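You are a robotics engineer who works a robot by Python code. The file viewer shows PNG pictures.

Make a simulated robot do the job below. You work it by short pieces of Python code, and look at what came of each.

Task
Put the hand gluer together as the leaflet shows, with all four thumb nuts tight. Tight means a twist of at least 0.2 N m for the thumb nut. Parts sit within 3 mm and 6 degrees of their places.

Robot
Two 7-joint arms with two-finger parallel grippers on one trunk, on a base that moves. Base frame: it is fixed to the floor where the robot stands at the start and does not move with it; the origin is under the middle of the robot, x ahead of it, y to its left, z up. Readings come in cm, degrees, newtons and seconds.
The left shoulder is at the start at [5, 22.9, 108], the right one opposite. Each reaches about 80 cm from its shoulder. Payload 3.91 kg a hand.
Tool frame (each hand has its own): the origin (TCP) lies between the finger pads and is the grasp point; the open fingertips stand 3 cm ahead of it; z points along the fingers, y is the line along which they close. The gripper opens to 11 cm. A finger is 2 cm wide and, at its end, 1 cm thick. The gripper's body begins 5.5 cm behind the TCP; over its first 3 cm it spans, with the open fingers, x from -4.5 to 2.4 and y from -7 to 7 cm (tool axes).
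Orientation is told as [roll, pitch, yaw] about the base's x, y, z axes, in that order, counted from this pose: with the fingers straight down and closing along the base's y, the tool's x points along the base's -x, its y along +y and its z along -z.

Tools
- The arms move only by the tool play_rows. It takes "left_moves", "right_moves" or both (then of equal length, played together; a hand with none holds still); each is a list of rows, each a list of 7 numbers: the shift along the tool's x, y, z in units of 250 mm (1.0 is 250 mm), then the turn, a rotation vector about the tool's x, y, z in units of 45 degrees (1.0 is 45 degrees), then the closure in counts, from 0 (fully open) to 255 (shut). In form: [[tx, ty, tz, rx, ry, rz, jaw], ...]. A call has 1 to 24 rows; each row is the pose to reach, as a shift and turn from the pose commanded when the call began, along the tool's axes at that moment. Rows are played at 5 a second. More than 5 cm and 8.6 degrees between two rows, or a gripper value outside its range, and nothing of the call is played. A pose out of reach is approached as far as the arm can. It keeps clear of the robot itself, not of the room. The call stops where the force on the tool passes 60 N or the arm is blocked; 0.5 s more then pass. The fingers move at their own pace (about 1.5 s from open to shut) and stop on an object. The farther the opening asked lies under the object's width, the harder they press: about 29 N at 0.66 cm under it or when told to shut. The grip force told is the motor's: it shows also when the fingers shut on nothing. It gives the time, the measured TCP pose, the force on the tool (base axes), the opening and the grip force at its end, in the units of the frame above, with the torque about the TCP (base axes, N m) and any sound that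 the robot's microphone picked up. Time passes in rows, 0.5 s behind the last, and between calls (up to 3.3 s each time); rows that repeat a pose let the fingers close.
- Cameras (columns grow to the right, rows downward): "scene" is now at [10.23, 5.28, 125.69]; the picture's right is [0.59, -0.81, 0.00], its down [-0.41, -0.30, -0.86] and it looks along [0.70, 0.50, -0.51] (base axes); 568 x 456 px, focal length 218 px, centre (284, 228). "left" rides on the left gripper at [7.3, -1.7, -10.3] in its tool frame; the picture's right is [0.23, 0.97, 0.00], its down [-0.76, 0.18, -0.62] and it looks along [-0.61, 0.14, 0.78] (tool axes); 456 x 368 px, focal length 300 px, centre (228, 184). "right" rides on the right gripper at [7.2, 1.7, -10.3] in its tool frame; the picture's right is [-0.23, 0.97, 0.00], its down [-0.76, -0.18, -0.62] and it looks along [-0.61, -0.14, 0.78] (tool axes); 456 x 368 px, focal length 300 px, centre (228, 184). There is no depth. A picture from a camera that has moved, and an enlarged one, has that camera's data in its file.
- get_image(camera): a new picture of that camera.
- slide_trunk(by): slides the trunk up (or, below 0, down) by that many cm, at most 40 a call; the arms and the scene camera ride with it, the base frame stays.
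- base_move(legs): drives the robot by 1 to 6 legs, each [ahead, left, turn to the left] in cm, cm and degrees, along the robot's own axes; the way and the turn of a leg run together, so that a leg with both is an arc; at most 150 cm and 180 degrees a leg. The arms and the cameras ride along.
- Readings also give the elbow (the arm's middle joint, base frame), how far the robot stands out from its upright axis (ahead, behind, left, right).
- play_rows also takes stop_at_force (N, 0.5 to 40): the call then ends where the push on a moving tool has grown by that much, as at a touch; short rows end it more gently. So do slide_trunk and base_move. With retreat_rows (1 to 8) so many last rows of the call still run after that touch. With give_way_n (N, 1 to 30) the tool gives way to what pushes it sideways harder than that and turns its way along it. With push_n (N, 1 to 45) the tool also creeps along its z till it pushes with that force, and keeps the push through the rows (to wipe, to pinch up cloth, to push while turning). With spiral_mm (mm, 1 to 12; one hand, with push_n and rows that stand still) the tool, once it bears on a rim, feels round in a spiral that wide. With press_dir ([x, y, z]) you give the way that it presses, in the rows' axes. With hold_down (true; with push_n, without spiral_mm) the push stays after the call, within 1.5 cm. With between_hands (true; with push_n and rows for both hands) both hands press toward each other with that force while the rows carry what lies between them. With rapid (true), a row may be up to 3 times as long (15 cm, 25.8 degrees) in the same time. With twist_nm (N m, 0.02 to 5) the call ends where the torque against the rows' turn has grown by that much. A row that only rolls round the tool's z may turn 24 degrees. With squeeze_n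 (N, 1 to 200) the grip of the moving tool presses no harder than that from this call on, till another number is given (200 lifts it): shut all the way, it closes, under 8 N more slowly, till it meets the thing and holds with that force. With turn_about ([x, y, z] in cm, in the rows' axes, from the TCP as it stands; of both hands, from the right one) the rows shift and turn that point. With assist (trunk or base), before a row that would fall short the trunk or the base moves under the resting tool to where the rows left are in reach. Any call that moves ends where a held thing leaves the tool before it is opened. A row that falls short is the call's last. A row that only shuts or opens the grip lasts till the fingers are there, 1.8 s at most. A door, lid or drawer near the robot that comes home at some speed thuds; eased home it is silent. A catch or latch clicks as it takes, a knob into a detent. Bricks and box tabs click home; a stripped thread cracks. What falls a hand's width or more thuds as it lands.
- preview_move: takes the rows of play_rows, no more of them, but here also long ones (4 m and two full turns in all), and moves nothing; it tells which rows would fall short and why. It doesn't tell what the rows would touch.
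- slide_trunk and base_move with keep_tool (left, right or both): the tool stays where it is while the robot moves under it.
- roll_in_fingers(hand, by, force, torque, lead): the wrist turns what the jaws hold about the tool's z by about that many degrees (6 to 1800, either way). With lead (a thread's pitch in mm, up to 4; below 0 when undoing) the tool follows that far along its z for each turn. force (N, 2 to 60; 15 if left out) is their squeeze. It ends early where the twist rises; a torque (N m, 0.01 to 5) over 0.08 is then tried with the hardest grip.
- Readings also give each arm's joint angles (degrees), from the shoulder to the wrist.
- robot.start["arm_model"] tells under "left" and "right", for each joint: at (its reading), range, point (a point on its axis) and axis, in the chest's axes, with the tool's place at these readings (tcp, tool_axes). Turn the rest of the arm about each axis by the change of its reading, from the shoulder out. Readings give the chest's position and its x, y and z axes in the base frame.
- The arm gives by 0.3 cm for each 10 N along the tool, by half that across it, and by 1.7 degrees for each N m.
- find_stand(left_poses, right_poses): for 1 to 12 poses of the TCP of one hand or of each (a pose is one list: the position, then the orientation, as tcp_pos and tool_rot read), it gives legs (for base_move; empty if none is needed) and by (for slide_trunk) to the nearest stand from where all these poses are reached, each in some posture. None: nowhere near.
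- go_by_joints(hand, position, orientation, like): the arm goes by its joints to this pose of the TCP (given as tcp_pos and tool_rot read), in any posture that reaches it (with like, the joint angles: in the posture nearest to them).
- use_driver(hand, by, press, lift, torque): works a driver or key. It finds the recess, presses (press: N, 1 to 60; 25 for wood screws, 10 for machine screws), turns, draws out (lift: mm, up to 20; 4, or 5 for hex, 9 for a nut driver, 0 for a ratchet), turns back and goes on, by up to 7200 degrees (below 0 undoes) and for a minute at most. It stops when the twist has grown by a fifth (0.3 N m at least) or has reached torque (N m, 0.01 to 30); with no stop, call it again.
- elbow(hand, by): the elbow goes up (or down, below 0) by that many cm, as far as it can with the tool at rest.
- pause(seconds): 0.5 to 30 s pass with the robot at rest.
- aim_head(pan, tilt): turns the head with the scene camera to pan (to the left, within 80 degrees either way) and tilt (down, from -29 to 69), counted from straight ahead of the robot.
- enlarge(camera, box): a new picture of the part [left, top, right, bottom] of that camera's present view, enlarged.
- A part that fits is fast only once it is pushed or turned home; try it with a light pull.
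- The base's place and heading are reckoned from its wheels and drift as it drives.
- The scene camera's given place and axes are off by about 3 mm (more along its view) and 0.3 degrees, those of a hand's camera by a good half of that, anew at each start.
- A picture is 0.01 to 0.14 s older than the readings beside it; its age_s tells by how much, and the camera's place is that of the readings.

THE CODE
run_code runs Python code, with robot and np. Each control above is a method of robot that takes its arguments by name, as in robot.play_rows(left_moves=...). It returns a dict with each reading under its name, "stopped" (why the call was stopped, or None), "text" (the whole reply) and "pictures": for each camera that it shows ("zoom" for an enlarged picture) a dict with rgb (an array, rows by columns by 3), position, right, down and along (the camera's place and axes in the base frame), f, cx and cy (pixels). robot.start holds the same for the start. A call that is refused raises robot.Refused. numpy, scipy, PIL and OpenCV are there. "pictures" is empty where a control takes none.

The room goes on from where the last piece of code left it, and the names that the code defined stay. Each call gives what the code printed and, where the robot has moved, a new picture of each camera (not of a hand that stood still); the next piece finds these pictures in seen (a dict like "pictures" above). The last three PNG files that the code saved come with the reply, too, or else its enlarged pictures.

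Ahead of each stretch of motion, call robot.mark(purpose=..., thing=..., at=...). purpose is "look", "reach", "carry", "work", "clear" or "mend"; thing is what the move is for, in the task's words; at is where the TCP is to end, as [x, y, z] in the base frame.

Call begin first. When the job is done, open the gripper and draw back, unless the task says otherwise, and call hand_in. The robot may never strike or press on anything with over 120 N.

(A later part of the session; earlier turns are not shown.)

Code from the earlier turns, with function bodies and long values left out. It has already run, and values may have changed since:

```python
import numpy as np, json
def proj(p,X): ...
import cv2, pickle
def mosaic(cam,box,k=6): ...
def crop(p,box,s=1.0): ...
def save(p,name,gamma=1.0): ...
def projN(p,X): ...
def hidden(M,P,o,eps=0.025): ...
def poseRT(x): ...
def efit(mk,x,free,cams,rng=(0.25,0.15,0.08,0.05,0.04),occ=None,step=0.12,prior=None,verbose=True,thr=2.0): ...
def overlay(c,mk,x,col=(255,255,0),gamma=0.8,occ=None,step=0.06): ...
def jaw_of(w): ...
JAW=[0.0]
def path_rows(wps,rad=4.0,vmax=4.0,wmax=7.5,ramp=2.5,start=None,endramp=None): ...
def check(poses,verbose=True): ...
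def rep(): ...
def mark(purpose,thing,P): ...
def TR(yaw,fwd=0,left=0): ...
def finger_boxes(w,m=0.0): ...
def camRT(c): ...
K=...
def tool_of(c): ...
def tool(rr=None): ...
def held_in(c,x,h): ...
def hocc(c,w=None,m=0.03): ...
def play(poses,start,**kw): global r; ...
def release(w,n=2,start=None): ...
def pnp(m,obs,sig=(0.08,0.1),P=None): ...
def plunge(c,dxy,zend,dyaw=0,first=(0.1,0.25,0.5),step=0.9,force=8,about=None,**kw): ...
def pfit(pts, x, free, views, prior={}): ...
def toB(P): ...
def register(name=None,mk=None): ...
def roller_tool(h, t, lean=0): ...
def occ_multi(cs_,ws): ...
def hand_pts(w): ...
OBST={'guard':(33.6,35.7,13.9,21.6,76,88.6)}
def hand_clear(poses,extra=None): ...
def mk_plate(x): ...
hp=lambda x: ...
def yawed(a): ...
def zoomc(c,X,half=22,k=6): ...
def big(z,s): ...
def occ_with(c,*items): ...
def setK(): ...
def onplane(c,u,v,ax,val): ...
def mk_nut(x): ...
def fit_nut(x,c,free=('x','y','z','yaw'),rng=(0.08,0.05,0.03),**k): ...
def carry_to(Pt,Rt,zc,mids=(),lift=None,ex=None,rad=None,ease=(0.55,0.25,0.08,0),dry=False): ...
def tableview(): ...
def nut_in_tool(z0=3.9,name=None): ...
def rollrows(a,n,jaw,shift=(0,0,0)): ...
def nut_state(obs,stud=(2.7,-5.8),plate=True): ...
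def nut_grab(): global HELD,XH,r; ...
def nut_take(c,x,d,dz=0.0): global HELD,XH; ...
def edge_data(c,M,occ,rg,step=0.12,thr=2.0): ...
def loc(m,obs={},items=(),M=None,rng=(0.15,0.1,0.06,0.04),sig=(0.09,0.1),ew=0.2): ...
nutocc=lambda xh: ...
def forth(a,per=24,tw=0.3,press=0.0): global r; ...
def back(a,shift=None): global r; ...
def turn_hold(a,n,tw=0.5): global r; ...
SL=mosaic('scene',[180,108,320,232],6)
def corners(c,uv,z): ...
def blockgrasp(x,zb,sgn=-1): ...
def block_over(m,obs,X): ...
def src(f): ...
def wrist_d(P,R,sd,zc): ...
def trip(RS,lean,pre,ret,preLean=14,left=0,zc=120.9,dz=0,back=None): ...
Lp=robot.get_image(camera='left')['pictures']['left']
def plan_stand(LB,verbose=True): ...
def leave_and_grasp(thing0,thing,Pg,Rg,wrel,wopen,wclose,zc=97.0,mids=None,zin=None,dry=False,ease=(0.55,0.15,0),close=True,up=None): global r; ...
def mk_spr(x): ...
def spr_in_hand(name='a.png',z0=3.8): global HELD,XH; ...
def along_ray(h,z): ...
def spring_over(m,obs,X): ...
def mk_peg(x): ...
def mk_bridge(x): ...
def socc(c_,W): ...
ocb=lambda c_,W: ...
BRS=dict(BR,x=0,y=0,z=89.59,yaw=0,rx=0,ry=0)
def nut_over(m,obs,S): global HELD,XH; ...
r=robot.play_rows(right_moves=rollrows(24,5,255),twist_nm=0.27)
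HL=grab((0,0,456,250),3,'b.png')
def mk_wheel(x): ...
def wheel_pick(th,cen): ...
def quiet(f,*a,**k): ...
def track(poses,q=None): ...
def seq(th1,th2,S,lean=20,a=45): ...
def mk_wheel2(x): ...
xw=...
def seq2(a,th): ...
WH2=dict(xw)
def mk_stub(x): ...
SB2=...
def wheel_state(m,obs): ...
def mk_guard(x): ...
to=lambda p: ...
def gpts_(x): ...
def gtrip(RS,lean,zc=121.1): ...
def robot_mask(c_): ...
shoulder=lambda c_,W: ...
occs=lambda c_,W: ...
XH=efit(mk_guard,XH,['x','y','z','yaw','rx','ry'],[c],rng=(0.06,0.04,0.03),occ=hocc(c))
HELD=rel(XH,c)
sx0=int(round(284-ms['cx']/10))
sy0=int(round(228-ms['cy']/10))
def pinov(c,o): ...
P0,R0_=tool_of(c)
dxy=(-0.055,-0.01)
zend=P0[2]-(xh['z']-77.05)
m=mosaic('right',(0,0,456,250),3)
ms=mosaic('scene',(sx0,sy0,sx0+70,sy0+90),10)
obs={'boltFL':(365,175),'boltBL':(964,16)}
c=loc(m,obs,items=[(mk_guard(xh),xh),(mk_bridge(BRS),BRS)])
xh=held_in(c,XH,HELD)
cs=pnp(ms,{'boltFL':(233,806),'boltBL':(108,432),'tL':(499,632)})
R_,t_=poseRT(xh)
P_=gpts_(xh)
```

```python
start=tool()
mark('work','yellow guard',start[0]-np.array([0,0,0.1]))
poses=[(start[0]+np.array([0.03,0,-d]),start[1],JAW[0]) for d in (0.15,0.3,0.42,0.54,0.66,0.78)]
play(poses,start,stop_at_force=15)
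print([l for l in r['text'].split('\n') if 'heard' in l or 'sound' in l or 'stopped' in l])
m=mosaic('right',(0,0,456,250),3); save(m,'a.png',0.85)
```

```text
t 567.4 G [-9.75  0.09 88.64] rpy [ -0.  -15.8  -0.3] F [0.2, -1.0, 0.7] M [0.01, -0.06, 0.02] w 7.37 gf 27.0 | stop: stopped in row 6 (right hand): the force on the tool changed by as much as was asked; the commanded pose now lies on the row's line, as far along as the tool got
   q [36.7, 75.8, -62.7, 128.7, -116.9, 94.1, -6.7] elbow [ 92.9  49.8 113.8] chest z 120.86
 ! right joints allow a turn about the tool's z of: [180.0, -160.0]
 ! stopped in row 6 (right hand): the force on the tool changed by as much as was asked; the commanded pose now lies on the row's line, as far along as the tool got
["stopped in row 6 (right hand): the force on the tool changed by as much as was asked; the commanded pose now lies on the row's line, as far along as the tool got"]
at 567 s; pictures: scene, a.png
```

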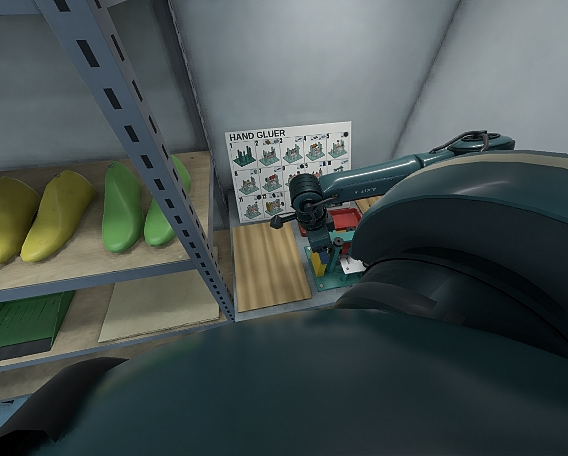

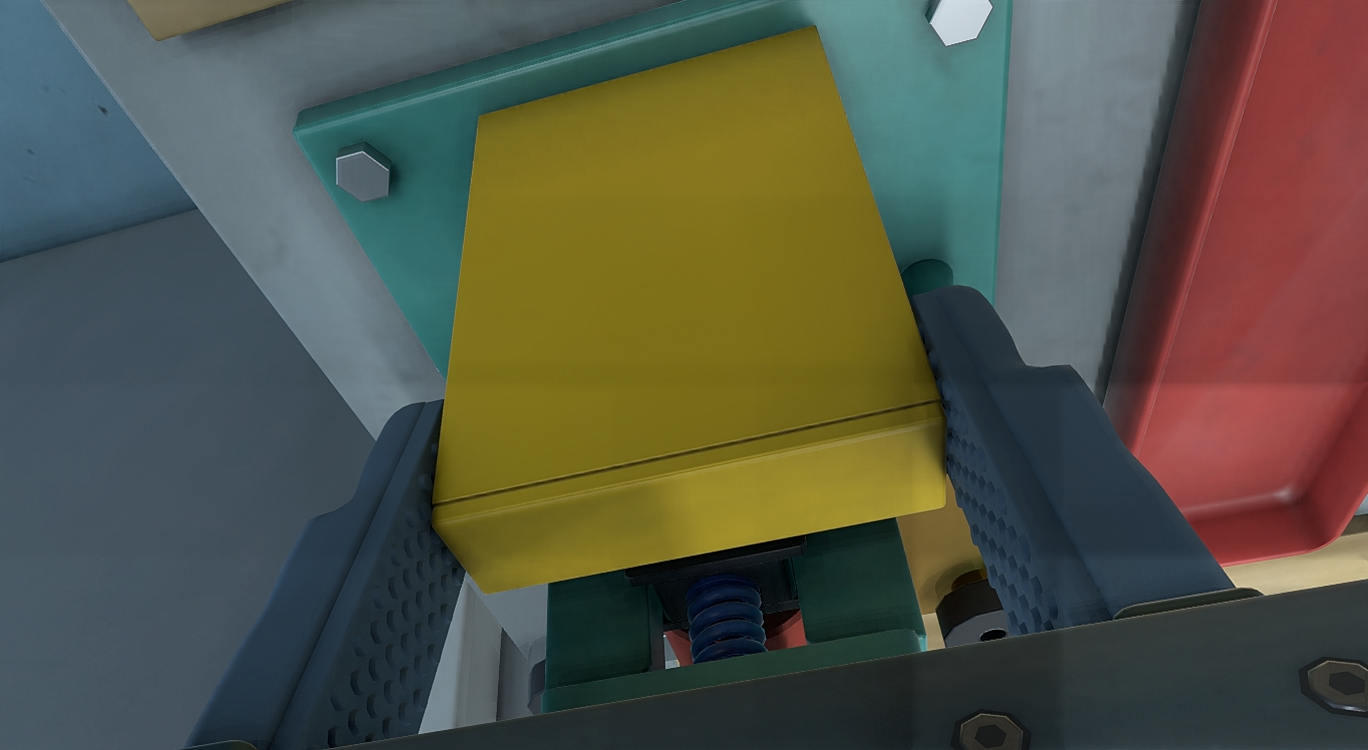

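```python
for f in [check, track, path_rows, TR, hand_clear, hocc, mk_wheel2, mk_stub, rep, tool_of, mark]: print(src(f))
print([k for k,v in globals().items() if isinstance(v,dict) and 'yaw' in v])
start=tool(); print(start[0])
for P1,lean in [((-8.8,0,104),0),((-8.8,0,104),6),((-6,0,106),0),((-3,-2,106),0),((0,-2,107),0),((3,-2,107),0),((3,-6,107),0),((-6,-4,104),0)]:
    R1=TR(0,0,lean)
    wps=[(start[0],start[1],jaw_of(9.4)),(start[0]+np.array([-0.3,0,7.5]),start[1],jaw_of(9.4)),(np.array(P1,float),R1,jaw_of(11))]
    try:
        poses=path_rows(wps[1:],3,start)
        print(P1,lean,end=' '); check(poses)
    except Exception as e: print(P1,'ERR',e)
```

```text
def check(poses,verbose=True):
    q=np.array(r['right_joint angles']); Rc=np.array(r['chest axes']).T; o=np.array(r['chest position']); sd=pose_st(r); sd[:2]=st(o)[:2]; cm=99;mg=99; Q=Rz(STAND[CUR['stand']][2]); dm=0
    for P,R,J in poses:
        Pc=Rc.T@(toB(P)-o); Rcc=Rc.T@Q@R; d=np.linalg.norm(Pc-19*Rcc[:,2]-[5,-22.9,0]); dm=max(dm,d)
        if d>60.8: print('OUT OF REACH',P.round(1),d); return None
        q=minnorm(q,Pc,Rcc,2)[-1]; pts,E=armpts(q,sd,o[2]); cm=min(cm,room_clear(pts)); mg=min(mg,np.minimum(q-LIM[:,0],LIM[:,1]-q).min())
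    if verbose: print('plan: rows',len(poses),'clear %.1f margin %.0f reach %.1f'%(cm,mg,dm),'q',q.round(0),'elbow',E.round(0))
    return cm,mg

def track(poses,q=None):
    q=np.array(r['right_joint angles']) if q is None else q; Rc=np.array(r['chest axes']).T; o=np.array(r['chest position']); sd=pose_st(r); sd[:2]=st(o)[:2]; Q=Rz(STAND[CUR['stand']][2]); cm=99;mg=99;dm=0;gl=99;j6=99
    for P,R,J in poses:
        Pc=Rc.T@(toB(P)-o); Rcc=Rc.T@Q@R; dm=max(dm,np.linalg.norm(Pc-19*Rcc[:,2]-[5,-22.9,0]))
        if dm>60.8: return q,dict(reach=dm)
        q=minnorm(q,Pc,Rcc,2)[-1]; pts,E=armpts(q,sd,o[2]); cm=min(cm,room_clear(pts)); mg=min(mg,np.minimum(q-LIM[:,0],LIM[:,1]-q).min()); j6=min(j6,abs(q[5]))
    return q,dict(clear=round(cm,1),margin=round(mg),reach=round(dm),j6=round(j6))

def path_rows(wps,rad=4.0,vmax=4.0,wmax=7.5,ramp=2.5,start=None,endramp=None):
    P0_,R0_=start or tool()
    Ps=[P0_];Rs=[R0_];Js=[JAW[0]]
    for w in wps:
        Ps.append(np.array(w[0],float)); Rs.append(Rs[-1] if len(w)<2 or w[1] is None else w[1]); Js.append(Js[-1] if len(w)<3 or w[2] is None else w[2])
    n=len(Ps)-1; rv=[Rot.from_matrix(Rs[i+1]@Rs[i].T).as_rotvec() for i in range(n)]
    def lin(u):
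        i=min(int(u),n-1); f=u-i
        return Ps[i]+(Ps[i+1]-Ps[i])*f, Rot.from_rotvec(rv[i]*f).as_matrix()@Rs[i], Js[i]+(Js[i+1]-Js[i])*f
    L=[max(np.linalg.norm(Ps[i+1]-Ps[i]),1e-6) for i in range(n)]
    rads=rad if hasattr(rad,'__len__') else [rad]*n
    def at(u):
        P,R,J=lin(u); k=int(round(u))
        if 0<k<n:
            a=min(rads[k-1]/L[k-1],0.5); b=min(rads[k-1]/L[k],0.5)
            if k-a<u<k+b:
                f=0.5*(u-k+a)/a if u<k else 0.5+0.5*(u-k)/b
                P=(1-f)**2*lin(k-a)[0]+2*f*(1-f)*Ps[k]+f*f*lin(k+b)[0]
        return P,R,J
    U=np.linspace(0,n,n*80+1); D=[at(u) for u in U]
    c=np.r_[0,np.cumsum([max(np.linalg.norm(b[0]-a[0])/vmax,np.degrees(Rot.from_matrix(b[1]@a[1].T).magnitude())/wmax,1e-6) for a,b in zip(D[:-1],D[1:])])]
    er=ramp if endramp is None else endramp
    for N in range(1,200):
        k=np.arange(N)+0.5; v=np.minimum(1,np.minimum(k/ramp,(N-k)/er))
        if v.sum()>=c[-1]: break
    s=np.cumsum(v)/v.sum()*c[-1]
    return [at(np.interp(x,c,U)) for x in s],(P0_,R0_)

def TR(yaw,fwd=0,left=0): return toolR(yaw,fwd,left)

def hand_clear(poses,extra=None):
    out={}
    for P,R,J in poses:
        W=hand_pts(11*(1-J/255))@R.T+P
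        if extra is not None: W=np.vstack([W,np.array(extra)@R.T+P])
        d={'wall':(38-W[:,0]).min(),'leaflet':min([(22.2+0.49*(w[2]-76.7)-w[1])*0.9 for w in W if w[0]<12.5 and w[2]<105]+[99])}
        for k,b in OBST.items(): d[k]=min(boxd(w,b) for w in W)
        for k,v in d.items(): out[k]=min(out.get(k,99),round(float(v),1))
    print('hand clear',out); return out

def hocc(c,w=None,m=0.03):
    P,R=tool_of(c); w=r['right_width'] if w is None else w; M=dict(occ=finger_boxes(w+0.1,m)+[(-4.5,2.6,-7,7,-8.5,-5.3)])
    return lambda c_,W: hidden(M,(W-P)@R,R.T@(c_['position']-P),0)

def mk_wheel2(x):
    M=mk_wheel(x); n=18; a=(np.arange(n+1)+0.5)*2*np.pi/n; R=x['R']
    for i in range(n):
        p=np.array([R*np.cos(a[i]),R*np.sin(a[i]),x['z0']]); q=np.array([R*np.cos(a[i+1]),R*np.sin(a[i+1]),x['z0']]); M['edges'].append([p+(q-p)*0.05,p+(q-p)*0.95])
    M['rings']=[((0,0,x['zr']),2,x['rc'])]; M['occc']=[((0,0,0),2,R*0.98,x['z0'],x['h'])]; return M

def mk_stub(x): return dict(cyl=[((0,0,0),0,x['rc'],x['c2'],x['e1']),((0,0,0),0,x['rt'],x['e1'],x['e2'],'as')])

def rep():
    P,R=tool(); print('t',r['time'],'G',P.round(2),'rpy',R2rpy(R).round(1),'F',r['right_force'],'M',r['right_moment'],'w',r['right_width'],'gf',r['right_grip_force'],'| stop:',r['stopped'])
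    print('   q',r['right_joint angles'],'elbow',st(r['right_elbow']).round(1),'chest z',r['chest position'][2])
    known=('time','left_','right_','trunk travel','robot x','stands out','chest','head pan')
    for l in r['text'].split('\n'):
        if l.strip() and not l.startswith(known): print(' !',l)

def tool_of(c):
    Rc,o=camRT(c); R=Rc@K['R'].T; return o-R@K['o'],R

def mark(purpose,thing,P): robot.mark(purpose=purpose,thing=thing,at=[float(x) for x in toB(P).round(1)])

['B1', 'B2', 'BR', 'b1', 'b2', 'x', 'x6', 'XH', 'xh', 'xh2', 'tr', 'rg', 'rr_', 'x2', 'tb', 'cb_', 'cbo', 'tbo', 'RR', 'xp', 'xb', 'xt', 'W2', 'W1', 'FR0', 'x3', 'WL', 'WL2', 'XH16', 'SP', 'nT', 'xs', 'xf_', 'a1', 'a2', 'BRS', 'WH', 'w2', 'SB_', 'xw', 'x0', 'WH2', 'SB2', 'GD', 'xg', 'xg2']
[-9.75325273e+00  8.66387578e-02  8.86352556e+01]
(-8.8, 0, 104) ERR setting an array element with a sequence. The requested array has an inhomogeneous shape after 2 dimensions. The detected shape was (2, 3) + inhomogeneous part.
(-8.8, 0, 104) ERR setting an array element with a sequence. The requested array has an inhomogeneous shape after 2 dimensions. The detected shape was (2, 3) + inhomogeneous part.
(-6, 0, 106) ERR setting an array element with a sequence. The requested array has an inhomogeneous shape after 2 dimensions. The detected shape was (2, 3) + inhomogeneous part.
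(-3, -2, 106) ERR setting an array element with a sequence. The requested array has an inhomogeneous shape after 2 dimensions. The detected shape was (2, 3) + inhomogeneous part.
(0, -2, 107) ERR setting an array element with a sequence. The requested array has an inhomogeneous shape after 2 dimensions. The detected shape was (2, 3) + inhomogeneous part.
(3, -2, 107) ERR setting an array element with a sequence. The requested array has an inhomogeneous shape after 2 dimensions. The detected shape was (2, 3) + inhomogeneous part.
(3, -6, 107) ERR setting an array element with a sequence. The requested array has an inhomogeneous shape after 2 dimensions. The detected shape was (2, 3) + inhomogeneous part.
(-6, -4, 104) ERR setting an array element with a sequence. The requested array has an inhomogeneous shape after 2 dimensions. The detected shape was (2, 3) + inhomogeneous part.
at 567 s; pictures: none, as the robot has not moved
```

```python
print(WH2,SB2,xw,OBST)
start=tool()
def camat(P,R):
    Rc=R@K['R']; o=P+R@K['o']; return Rc,o
print(src(camRT))
def vis_report(P,R,w=11):
    Rc,o=camat(P,R)
    cc=dict(position=o,right=Rc[:,0],down=Rc[:,1],along=Rc[:,2],f=300.3,cx=228,cy=184)
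    out={}
    M=dict(occ=finger_boxes(w+0.1,0.03)+[(-4.5,2.6,-7,7,-8.5,-5.3)])
    for n,X in dict(guardT=(-9,0,88.3),boltFL=(-9.6,-6.6,77.4),boltBL=(-9.6,6.6,77.4),nutL=(-5.8,-2.3,92.1),nutR=(5.8,-2.3,92.1),nT=(2.7,-5.8,85),nC=(2.7,5.8,85),whF=(10,-3.3,81),whT=(10,0,84.5),whB=(10,3.3,81)).items():
        X=np.array([X],float); u=projN(cc,X)[0]; h=hidden(M,(X-P)@R,R.T@(o-P),0)[0]
        out[n]=(int(u[0]),int(u[1]),'H' if h else '')
    print('    cam',o.round(1),out)
for P1,lean in [((-8.8,0,104),0),((-8.8,0,106),6),((-6,0,106),0),((-3,-2,106),0),((0,-2,107),0),((3,-2,107),0),((6,-3,105),-8),((3,-6,107),0),((-6,-4,104),0)]:
    R1=TR(0,0,lean)
    wps=[(start[0]+np.array([-0.3,0,7.5]),start[1],jaw_of(9.4)),(np.array(P1,float),R1,jaw_of(11))]
    poses,_=path_rows(wps,rad=3,start=start)
    print(P1,lean,end=' '); check(poses); vis_report(np.array(P1,float),R1)
```

```text
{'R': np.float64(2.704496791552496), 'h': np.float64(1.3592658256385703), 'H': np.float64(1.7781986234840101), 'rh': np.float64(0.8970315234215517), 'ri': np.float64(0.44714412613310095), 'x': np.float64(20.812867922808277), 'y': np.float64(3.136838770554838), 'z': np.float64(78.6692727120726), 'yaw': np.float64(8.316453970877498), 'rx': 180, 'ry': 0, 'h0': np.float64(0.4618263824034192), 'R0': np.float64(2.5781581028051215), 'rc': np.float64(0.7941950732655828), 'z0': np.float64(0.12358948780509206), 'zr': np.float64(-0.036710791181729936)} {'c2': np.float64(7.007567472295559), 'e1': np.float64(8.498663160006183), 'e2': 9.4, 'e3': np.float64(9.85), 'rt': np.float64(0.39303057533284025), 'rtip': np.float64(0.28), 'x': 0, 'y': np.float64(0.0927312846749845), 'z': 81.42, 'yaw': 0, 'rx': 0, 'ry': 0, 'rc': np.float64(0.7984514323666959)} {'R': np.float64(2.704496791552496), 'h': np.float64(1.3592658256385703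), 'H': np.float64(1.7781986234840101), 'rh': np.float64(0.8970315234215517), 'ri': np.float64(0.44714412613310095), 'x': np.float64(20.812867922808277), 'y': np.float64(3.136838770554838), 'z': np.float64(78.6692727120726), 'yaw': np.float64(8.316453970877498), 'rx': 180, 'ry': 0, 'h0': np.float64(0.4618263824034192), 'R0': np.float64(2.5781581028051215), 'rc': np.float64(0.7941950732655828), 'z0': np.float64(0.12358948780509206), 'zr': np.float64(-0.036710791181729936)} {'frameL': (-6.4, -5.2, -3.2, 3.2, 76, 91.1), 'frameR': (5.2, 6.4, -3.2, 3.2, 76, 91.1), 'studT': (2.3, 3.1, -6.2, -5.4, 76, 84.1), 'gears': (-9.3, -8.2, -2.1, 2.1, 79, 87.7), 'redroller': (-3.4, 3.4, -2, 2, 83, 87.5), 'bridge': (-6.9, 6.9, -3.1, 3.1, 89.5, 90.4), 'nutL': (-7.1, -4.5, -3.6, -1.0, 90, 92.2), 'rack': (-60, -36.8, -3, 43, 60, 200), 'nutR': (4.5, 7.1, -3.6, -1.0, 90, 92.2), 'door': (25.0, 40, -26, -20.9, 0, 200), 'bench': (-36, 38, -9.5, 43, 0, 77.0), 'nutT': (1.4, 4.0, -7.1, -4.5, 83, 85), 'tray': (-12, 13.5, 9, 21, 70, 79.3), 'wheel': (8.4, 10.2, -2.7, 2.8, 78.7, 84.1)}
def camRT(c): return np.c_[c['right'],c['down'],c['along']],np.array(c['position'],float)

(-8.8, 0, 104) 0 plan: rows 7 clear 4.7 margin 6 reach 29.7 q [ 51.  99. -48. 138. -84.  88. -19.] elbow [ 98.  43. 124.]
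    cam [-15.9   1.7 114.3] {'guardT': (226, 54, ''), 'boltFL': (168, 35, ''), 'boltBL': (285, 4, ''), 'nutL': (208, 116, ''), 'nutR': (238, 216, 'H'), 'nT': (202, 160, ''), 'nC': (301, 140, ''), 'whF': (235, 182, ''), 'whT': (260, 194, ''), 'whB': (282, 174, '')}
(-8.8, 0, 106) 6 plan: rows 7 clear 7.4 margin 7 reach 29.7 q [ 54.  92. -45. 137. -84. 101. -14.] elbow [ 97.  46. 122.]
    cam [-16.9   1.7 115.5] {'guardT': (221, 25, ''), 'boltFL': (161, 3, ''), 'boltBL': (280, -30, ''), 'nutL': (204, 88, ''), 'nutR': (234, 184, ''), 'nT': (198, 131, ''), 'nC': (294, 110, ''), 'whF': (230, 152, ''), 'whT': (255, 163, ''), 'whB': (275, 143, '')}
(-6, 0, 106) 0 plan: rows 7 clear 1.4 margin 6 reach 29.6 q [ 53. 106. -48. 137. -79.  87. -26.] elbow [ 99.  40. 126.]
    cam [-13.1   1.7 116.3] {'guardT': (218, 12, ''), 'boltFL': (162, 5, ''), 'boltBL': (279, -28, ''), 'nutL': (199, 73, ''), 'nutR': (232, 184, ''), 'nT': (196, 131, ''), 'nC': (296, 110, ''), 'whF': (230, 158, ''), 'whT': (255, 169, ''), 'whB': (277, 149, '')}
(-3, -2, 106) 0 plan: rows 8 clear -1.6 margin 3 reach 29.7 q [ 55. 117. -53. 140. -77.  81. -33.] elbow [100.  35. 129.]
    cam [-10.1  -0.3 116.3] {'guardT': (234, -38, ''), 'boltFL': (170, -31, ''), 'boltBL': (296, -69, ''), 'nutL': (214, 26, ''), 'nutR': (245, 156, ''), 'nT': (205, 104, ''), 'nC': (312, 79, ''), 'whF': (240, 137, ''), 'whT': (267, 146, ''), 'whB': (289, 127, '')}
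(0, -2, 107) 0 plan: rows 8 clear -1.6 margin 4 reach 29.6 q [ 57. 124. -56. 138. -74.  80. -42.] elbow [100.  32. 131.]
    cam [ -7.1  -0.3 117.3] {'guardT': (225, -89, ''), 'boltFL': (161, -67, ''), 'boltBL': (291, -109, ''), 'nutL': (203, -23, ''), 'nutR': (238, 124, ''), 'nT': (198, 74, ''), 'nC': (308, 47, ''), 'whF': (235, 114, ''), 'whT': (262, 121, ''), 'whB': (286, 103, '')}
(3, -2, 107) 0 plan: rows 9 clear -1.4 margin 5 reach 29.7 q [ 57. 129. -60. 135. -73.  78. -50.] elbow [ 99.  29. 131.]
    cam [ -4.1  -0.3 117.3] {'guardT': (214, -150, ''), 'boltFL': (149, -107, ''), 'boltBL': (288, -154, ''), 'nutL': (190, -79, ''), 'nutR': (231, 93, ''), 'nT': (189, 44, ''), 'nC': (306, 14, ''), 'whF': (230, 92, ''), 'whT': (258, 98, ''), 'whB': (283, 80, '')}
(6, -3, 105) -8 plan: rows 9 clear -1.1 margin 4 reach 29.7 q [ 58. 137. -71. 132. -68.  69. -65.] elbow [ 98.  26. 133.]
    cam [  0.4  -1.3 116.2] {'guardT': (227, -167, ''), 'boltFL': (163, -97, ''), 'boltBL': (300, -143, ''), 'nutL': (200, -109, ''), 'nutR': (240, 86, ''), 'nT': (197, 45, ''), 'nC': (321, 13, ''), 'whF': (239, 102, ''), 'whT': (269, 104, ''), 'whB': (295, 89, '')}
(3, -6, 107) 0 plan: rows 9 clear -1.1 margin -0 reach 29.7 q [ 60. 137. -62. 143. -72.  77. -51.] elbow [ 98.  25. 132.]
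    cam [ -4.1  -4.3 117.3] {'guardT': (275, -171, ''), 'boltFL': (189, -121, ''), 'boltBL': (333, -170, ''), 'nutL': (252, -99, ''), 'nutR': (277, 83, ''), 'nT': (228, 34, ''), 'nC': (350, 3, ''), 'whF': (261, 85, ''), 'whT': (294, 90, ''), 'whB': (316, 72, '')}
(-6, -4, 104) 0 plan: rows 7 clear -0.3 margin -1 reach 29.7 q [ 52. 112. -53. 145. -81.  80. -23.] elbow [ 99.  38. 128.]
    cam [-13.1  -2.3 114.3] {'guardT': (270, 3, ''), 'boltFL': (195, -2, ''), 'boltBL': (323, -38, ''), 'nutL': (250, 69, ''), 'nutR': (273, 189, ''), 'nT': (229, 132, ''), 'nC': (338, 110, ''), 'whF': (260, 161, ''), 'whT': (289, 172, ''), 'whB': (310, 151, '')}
at 567 s; pictures: none, as the robot has not moved
```

```python
for P1,lean,fwd in [((-9,3,104),4,0),((-9,6,104),4,0),((-9,6,104),2,0),((-8,8,104),2,0),((-8,6,103),0,0),((-7,8,104),0,0)]:
    R1=TR(0,fwd,lean)
    wps=[(start[0]+np.array([-0.3,0,7.5]),start[1],jaw_of(9.4)),(np.array(P1,float),R1,jaw_of(11))]
    poses,_=path_rows(wps,rad=3,start=start)
    print(P1,lean,end=' '); check(poses); vis_report(np.array(P1,float),R1)
hand_clear([(start[0],start[1],jaw_of(9.4))]+poses)
print([ (p[0].round(1).tolist(),round(p[2])) for p in poses])
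```

```text
(-9, 3, 104) 4 plan: rows 7 clear 8.0 margin 10 reach 29.7 q [ 52.  91. -47. 131. -88.  97. -19.] elbow [ 96.  47. 121.]
    cam [-16.8   4.7 113.7] {'guardT': (188, 52, ''), 'boltFL': (137, 26, ''), 'boltBL': (255, -5, ''), 'nutL': (170, 116, ''), 'nutR': (209, 210, 'H'), 'nT': (175, 153, ''), 'nC': (272, 133, ''), 'whF': (212, 173, ''), 'whT': (236, 185, ''), 'whB': (258, 164, '')}
(-9, 6, 104) 4 plan: rows 7 clear 9.6 margin 11 reach 31.8 q [ 52.  87. -47. 125. -90.  99. -23.] elbow [ 96.  48. 120.]
    cam [-16.8   7.7 113.7] {'guardT': (154, 61, ''), 'boltFL': (112, 33, ''), 'boltBL': (227, 2, ''), 'nutL': (135, 123, ''), 'nutR': (182, 215, 'H'), 'nT': (151, 158, ''), 'nC': (246, 139, ''), 'whF': (192, 177, ''), 'whT': (214, 190, ''), 'whB': (237, 168, '')}
(-9, 6, 104) 2 plan: rows 7 clear 8.8 margin 11 reach 31.8 q [ 52.  89. -47. 125. -89.  96. -24.] elbow [ 96.  47. 121.]
    cam [-16.5   7.7 114. ] {'guardT': (156, 67, ''), 'boltFL': (116, 42, ''), 'boltBL': (229, 11, ''), 'nutL': (137, 128, ''), 'nutR': (183, 221, 'H'), 'nT': (153, 165, ''), 'nC': (247, 145, ''), 'whF': (193, 184, ''), 'whT': (215, 197, ''), 'whB': (238, 176, '')}
(-8, 8, 104) 2 plan: rows 7 clear 9.0 margin 11 reach 33.8 q [ 52.  88. -47. 121. -89.  97. -28.] elbow [ 96.  47. 120.]
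    cam [-15.5   9.7 114. ] {'guardT': (129, 61, ''), 'boltFL': (96, 37, ''), 'boltBL': (208, 6, ''), 'nutL': (109, 123, ''), 'nutR': (162, 218, ''), 'nT': (134, 161, ''), 'nC': (228, 142, ''), 'whF': (178, 181, ''), 'whT': (199, 194, ''), 'whB': (223, 173, '')}
(-8, 6, 103) 0 plan: rows 7 clear 7.1 margin 11 reach 31.7 q [ 50.  93. -48. 125. -88.  90. -27.] elbow [ 97.  46. 122.]
    cam [-15.1   7.7 113.3] {'guardT': (152, 66, ''), 'boltFL': (113, 43, ''), 'boltBL': (229, 12, ''), 'nutL': (131, 129, ''), 'nutR': (179, 228, 'H'), 'nT': (149, 169, ''), 'nC': (248, 150, ''), 'whF': (192, 190, ''), 'whT': (214, 203, ''), 'whB': (238, 182, '')}
(-7, 8, 104) 0 plan: rows 7 clear 7.4 margin 11 reach 33.8 q [ 51.  92. -47. 120. -87.  92. -31.] elbow [ 97.  46. 122.]
    cam [-14.1   9.7 114.3] {'guardT': (127, 56, ''), 'boltFL': (95, 36, ''), 'boltBL': (208, 5, ''), 'nutL': (105, 117, ''), 'nutR': (159, 217, ''), 'nT': (132, 161, ''), 'nC': (228, 141, ''), 'whF': (177, 183, ''), 'whT': (198, 195, ''), 'whB': (222, 174, '')}
hand clear {'wall': 39.2, 'leaflet': 17.6, 'frameL': 1.6, 'frameR': 13.1, 'studT': 10.5, 'gears': 1.2, 'redroller': 4.8, 'bridge': 1.4, 'nutL': 1.3, 'rack': 13.6, 'nutR': 12.1, 'door': 36.4, 'bench': 8.5, 'nutT': 9.5, 'tray': 7.0, 'wheel': 16.6}
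[([-9.8, 0.1, 89.4], 99), ([-9.9, 0.1, 91.9], 76), ([-9.8, 0.6, 95.9], 37), ([-8.9, 3.0, 99.0], 24), ([-7.9, 5.8, 101.8], 10), ([-7.2, 7.4, 103.4], 3), ([-7.0, 8.0, 104.0], 0)]
at 567 s; pictures: none, as the robot has not moved
```

```python
P1=np.array([-8,8,104.]); R1=TR(0,0,2)
mark('clear','yellow guard',P1)
pre,start=release(9.4,1)
J0=JAW[0]; JAW[0]=jaw_of(9.4)
wps=[(start[0]+np.array([-0.3,0,8.0]),start[1],jaw_of(9.4)),(P1,R1,jaw_of(11))]
poses,_=path_rows(wps,rad=3,start=start); JAW[0]=J0
assert check(poses)[0]>3
play(pre+poses,start,) 
m=mosaic('right',(40,0,340,250),4); save(m,'a.png',0.85)
ms=mosaic('scene',(sx0-5,sy0+10,sx0+85,sy0+90),10); save(ms,'b.png',0.85)
```

```text
plan: rows 7 clear 9.0 margin 11 reach 33.8 q [ 52.  88. -47. 121. -89.  97. -28.] elbow [ 96.  47. 120.]
t 569.7 G [ -8.01   7.92 103.97] rpy [ 0.2 -1.9  0.2] F [-0.7, 0.0, 0.2] M [0.0, -0.01, 0.02] w 10.89 gf 0.1 | stop: None
   q [50.7, 88.5, -45.8, 120.6, -89.3, 96.4, -28.1] elbow [ 96.1  47.3 120.7] chest z 120.87
 ! right joints allow a turn about the tool's z of: [200.0, -140.0]
at 570 s; pictures: scene, right, a.png, b.png
```

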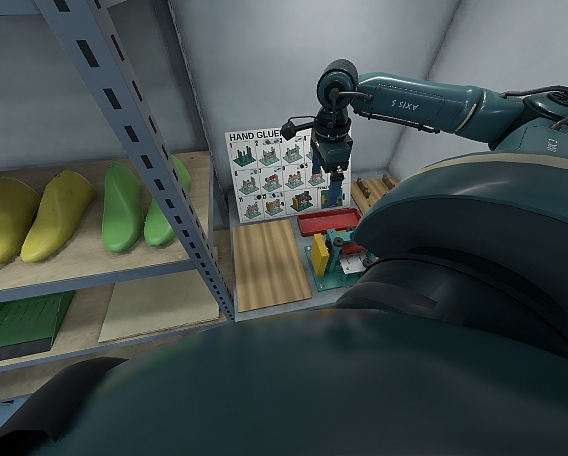

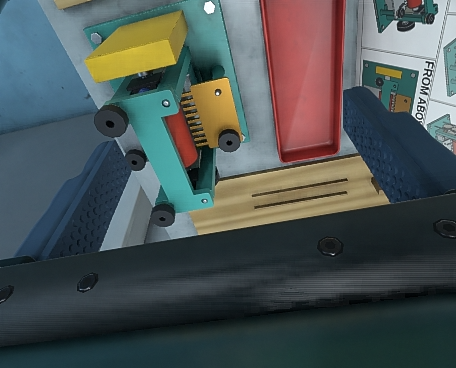

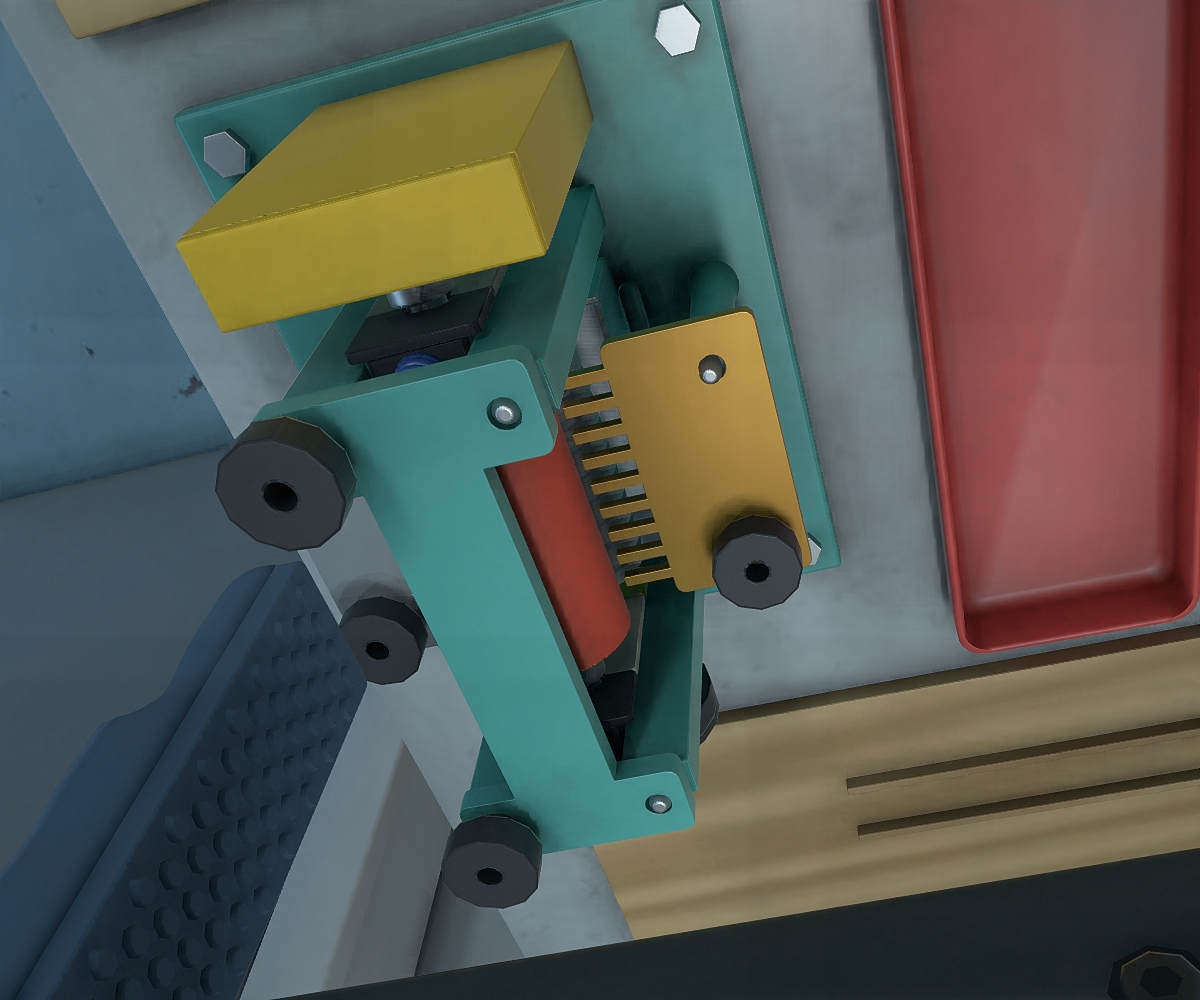

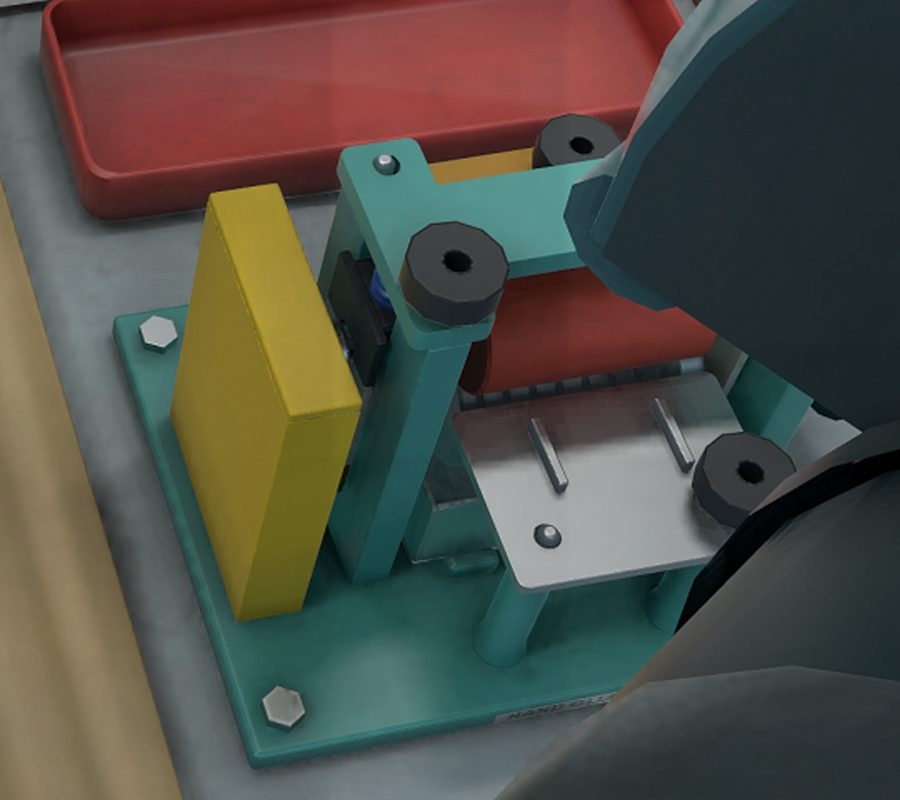

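```python
obs={'boltFL':(224,155),'boltBL':(678,30),'cL':(710,375),'fBL':(505,414),'fBR':(659,805)}
c=pnp(m,obs)
sx,sy=50,-100
cs=pnp(ms,{'boltFL':(283,706),'boltBL':(158,332),'tL':(549,532),'fBL':(385,160)})
xg3=efit(mk_guard,xh,['x','y','z','yaw','rx','ry'],[c,cs],rng=(0.2,0.12,0.08,0.05))
# nuts: top centres by triangulation
def tri(obs):
    A=[];b=[]
    for cc,u in obs:
        d=np.array(cc['along'])+np.array(cc['right'])*(u[0]-cc['cx'])/cc['f']+np.array(cc['down'])*(u[1]-cc['cy'])/cc['f']; d/=np.linalg.norm(d)
        Pm=np.eye(3)-np.outer(d,d); A.append(Pm); b.append(Pm@cc['position'])
    return np.linalg.lstsq(np.vstack(A),np.concatenate(b),rcond=None)[0]
print('nutL',tri([(c,(280,496)),(cs,(458,262))]).round(2),'nutT',tri([(c,(377,651)),(cs,(751,472))]).round(2),'nutC',tri([(c,(758,572)),(cs,(581,146))]).round(2))
print('nutR expected px',proj(c,np.array([5.8,-2.3,92.12])).round(0),'seen (489,876)')
o=overlay(c,mk_guard,xg3,(255,0,0),step=0.2); a=o['rgb']
for X in (8.85,10.15):
    for t in np.linspace(0,2*np.pi,90):
        u=proj(c,np.array([X,2.7*np.cos(t),81.42+2.7*np.sin(t)]))-0.5
        cv2.circle(a,(int(u[0]*16),int(u[1]*16)),12,(255,255,0),-1,cv2.LINE_AA,4)
save(o,'a.png')
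z=mosaic('scene',(200,110,420,330),5); save(z,'b.png',0.85)
z=mosaic('right',(340,0,456,200),5); z['rgb']=np.ascontiguousarray(np.rot90(z['rgb'])); save(z,'c.png',0.85)
```

```text
pnp [-0.01 -0.04 -0.01  0.03 -0.04  0.04] {'boltFL': [0.5, -1.7], 'boltBL': [-1.0, 0.3], 'cL': [-0.3, 0.1], 'fBL': [0.2, -0.2], 'fBR': [0.2, 0.5]}
pnp [-0.02  0.02 -0.04 -0.04  0.02  0.02] {'boltFL': [-0.3, 0.3], 'boltBL': [0.4, -0.3], 'tL': [0.4, 0.4], 'fBL': [-0.6, -0.4]}
{'x': -9.05, 'y': 0.034, 'z': 77.104, 'yaw': -0.226, 'rx': 0.113, 'ry': 0.073} n 992 med 0.61
nutL [-5.79 -2.32 92.05] nutT [ 2.72 -5.8  84.97] nutC [ 2.72  5.83 84.9 ]
nutR expected px [489. 878.] seen (489,876)
at 570 s; pictures: a.png, b.png, c.png
```

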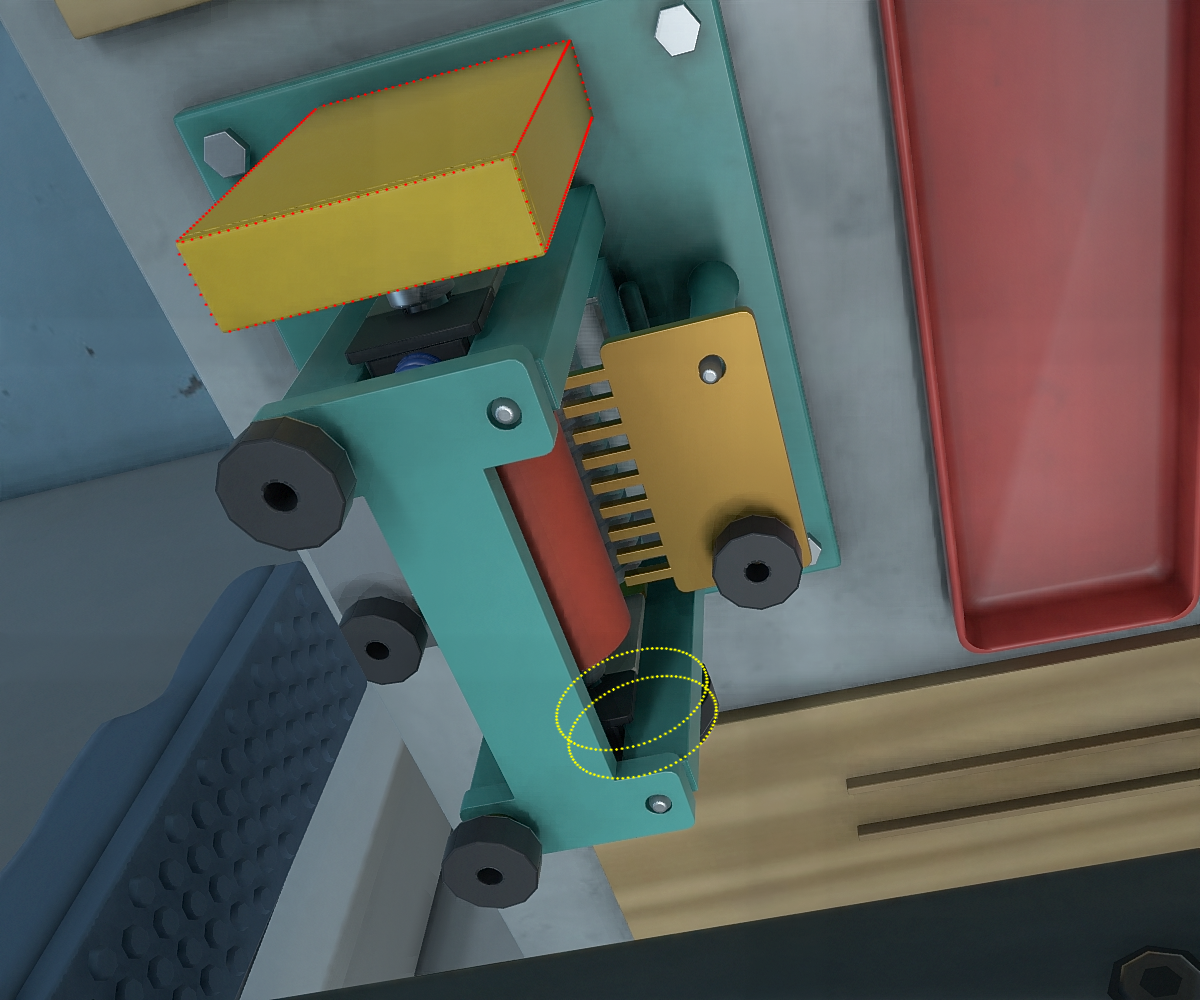

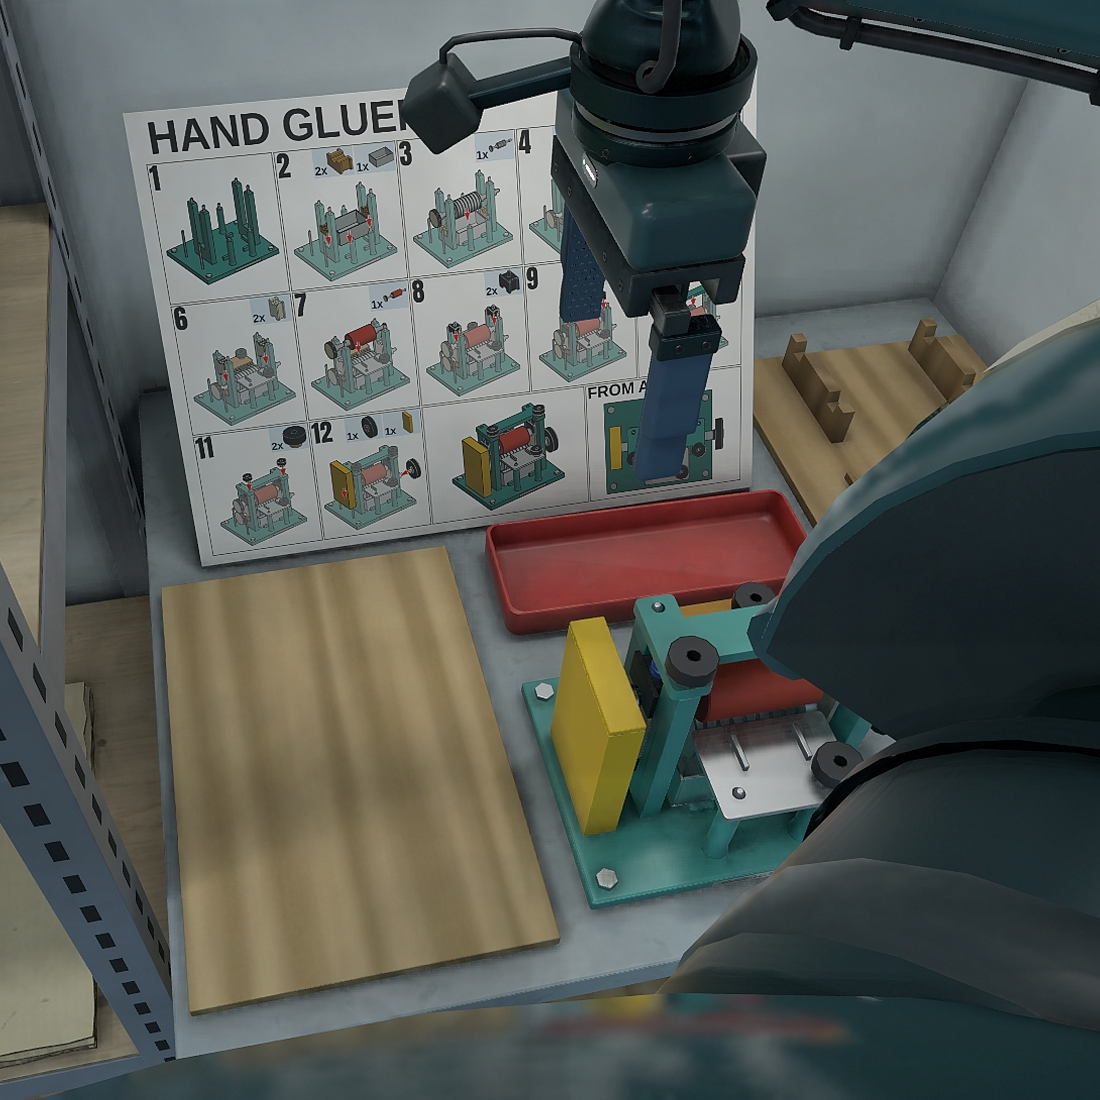

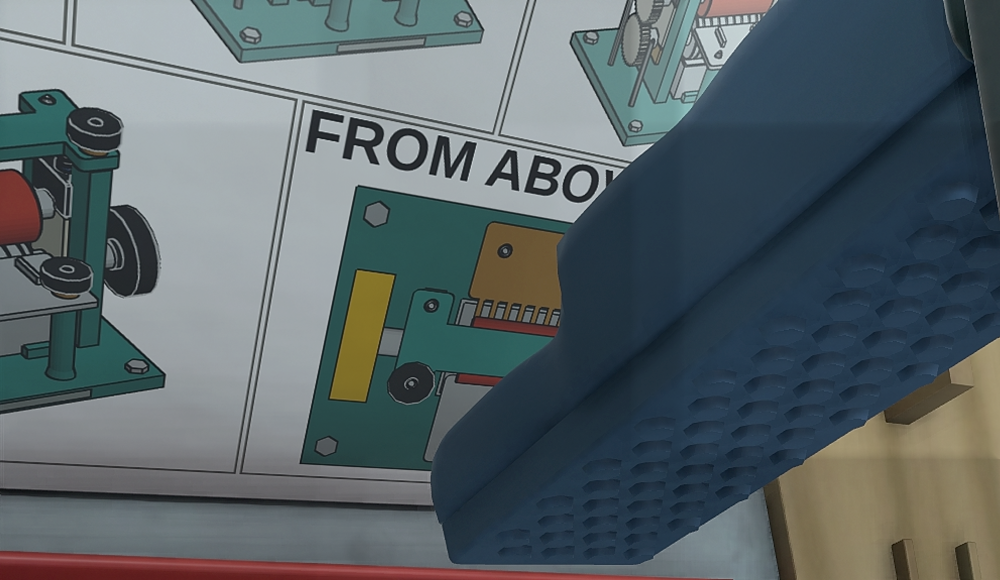

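```python
U=np.array([(376,213),(326,446),(505,251),(431,305),(411,383)],np.float32); Xg=np.array([(-9.6,6.6),(-9.6,-6.6),(-2.7,5.8),(-5.8,2.3),(-5.8,-2.3)],np.float32)
Hh,_=cv2.findHomography(U,Xg,0)
f_=lambda p: cv2.perspectiveTransform(np.array([p],np.float32),Hh)[0]
print((f_(U.tolist())-Xg).round(2))
g=f_([(357,270),(394,274),(365,402),(329,399)]); print(g.round(2),g.mean(0).round(2))
print('built',round(xg3['x'],2),round(xg3['y'],2))
print(r['right_width'],r['left_width'],r['right_force'],r['left_force'])
```

```text
[[-0.   -0.  ]
 [ 0.01 -0.01]
 [ 0.01 -0.01]
 [-0.01  0.01]
 [-0.01  0.  ]]
[[-9.92  3.62]
 [-8.08  3.69]
 [-8.04 -3.69]
 [-9.96 -3.7 ]] [-9.   -0.02]
built -9.05 0.03
10.89 11.0 [-0.7, 0.0, 0.2] [-1.4, -0.3, -0.1]
at 570 s; pictures: none, as the robot has not moved
```

Request:
hand_in()

```text
Handed in.
```

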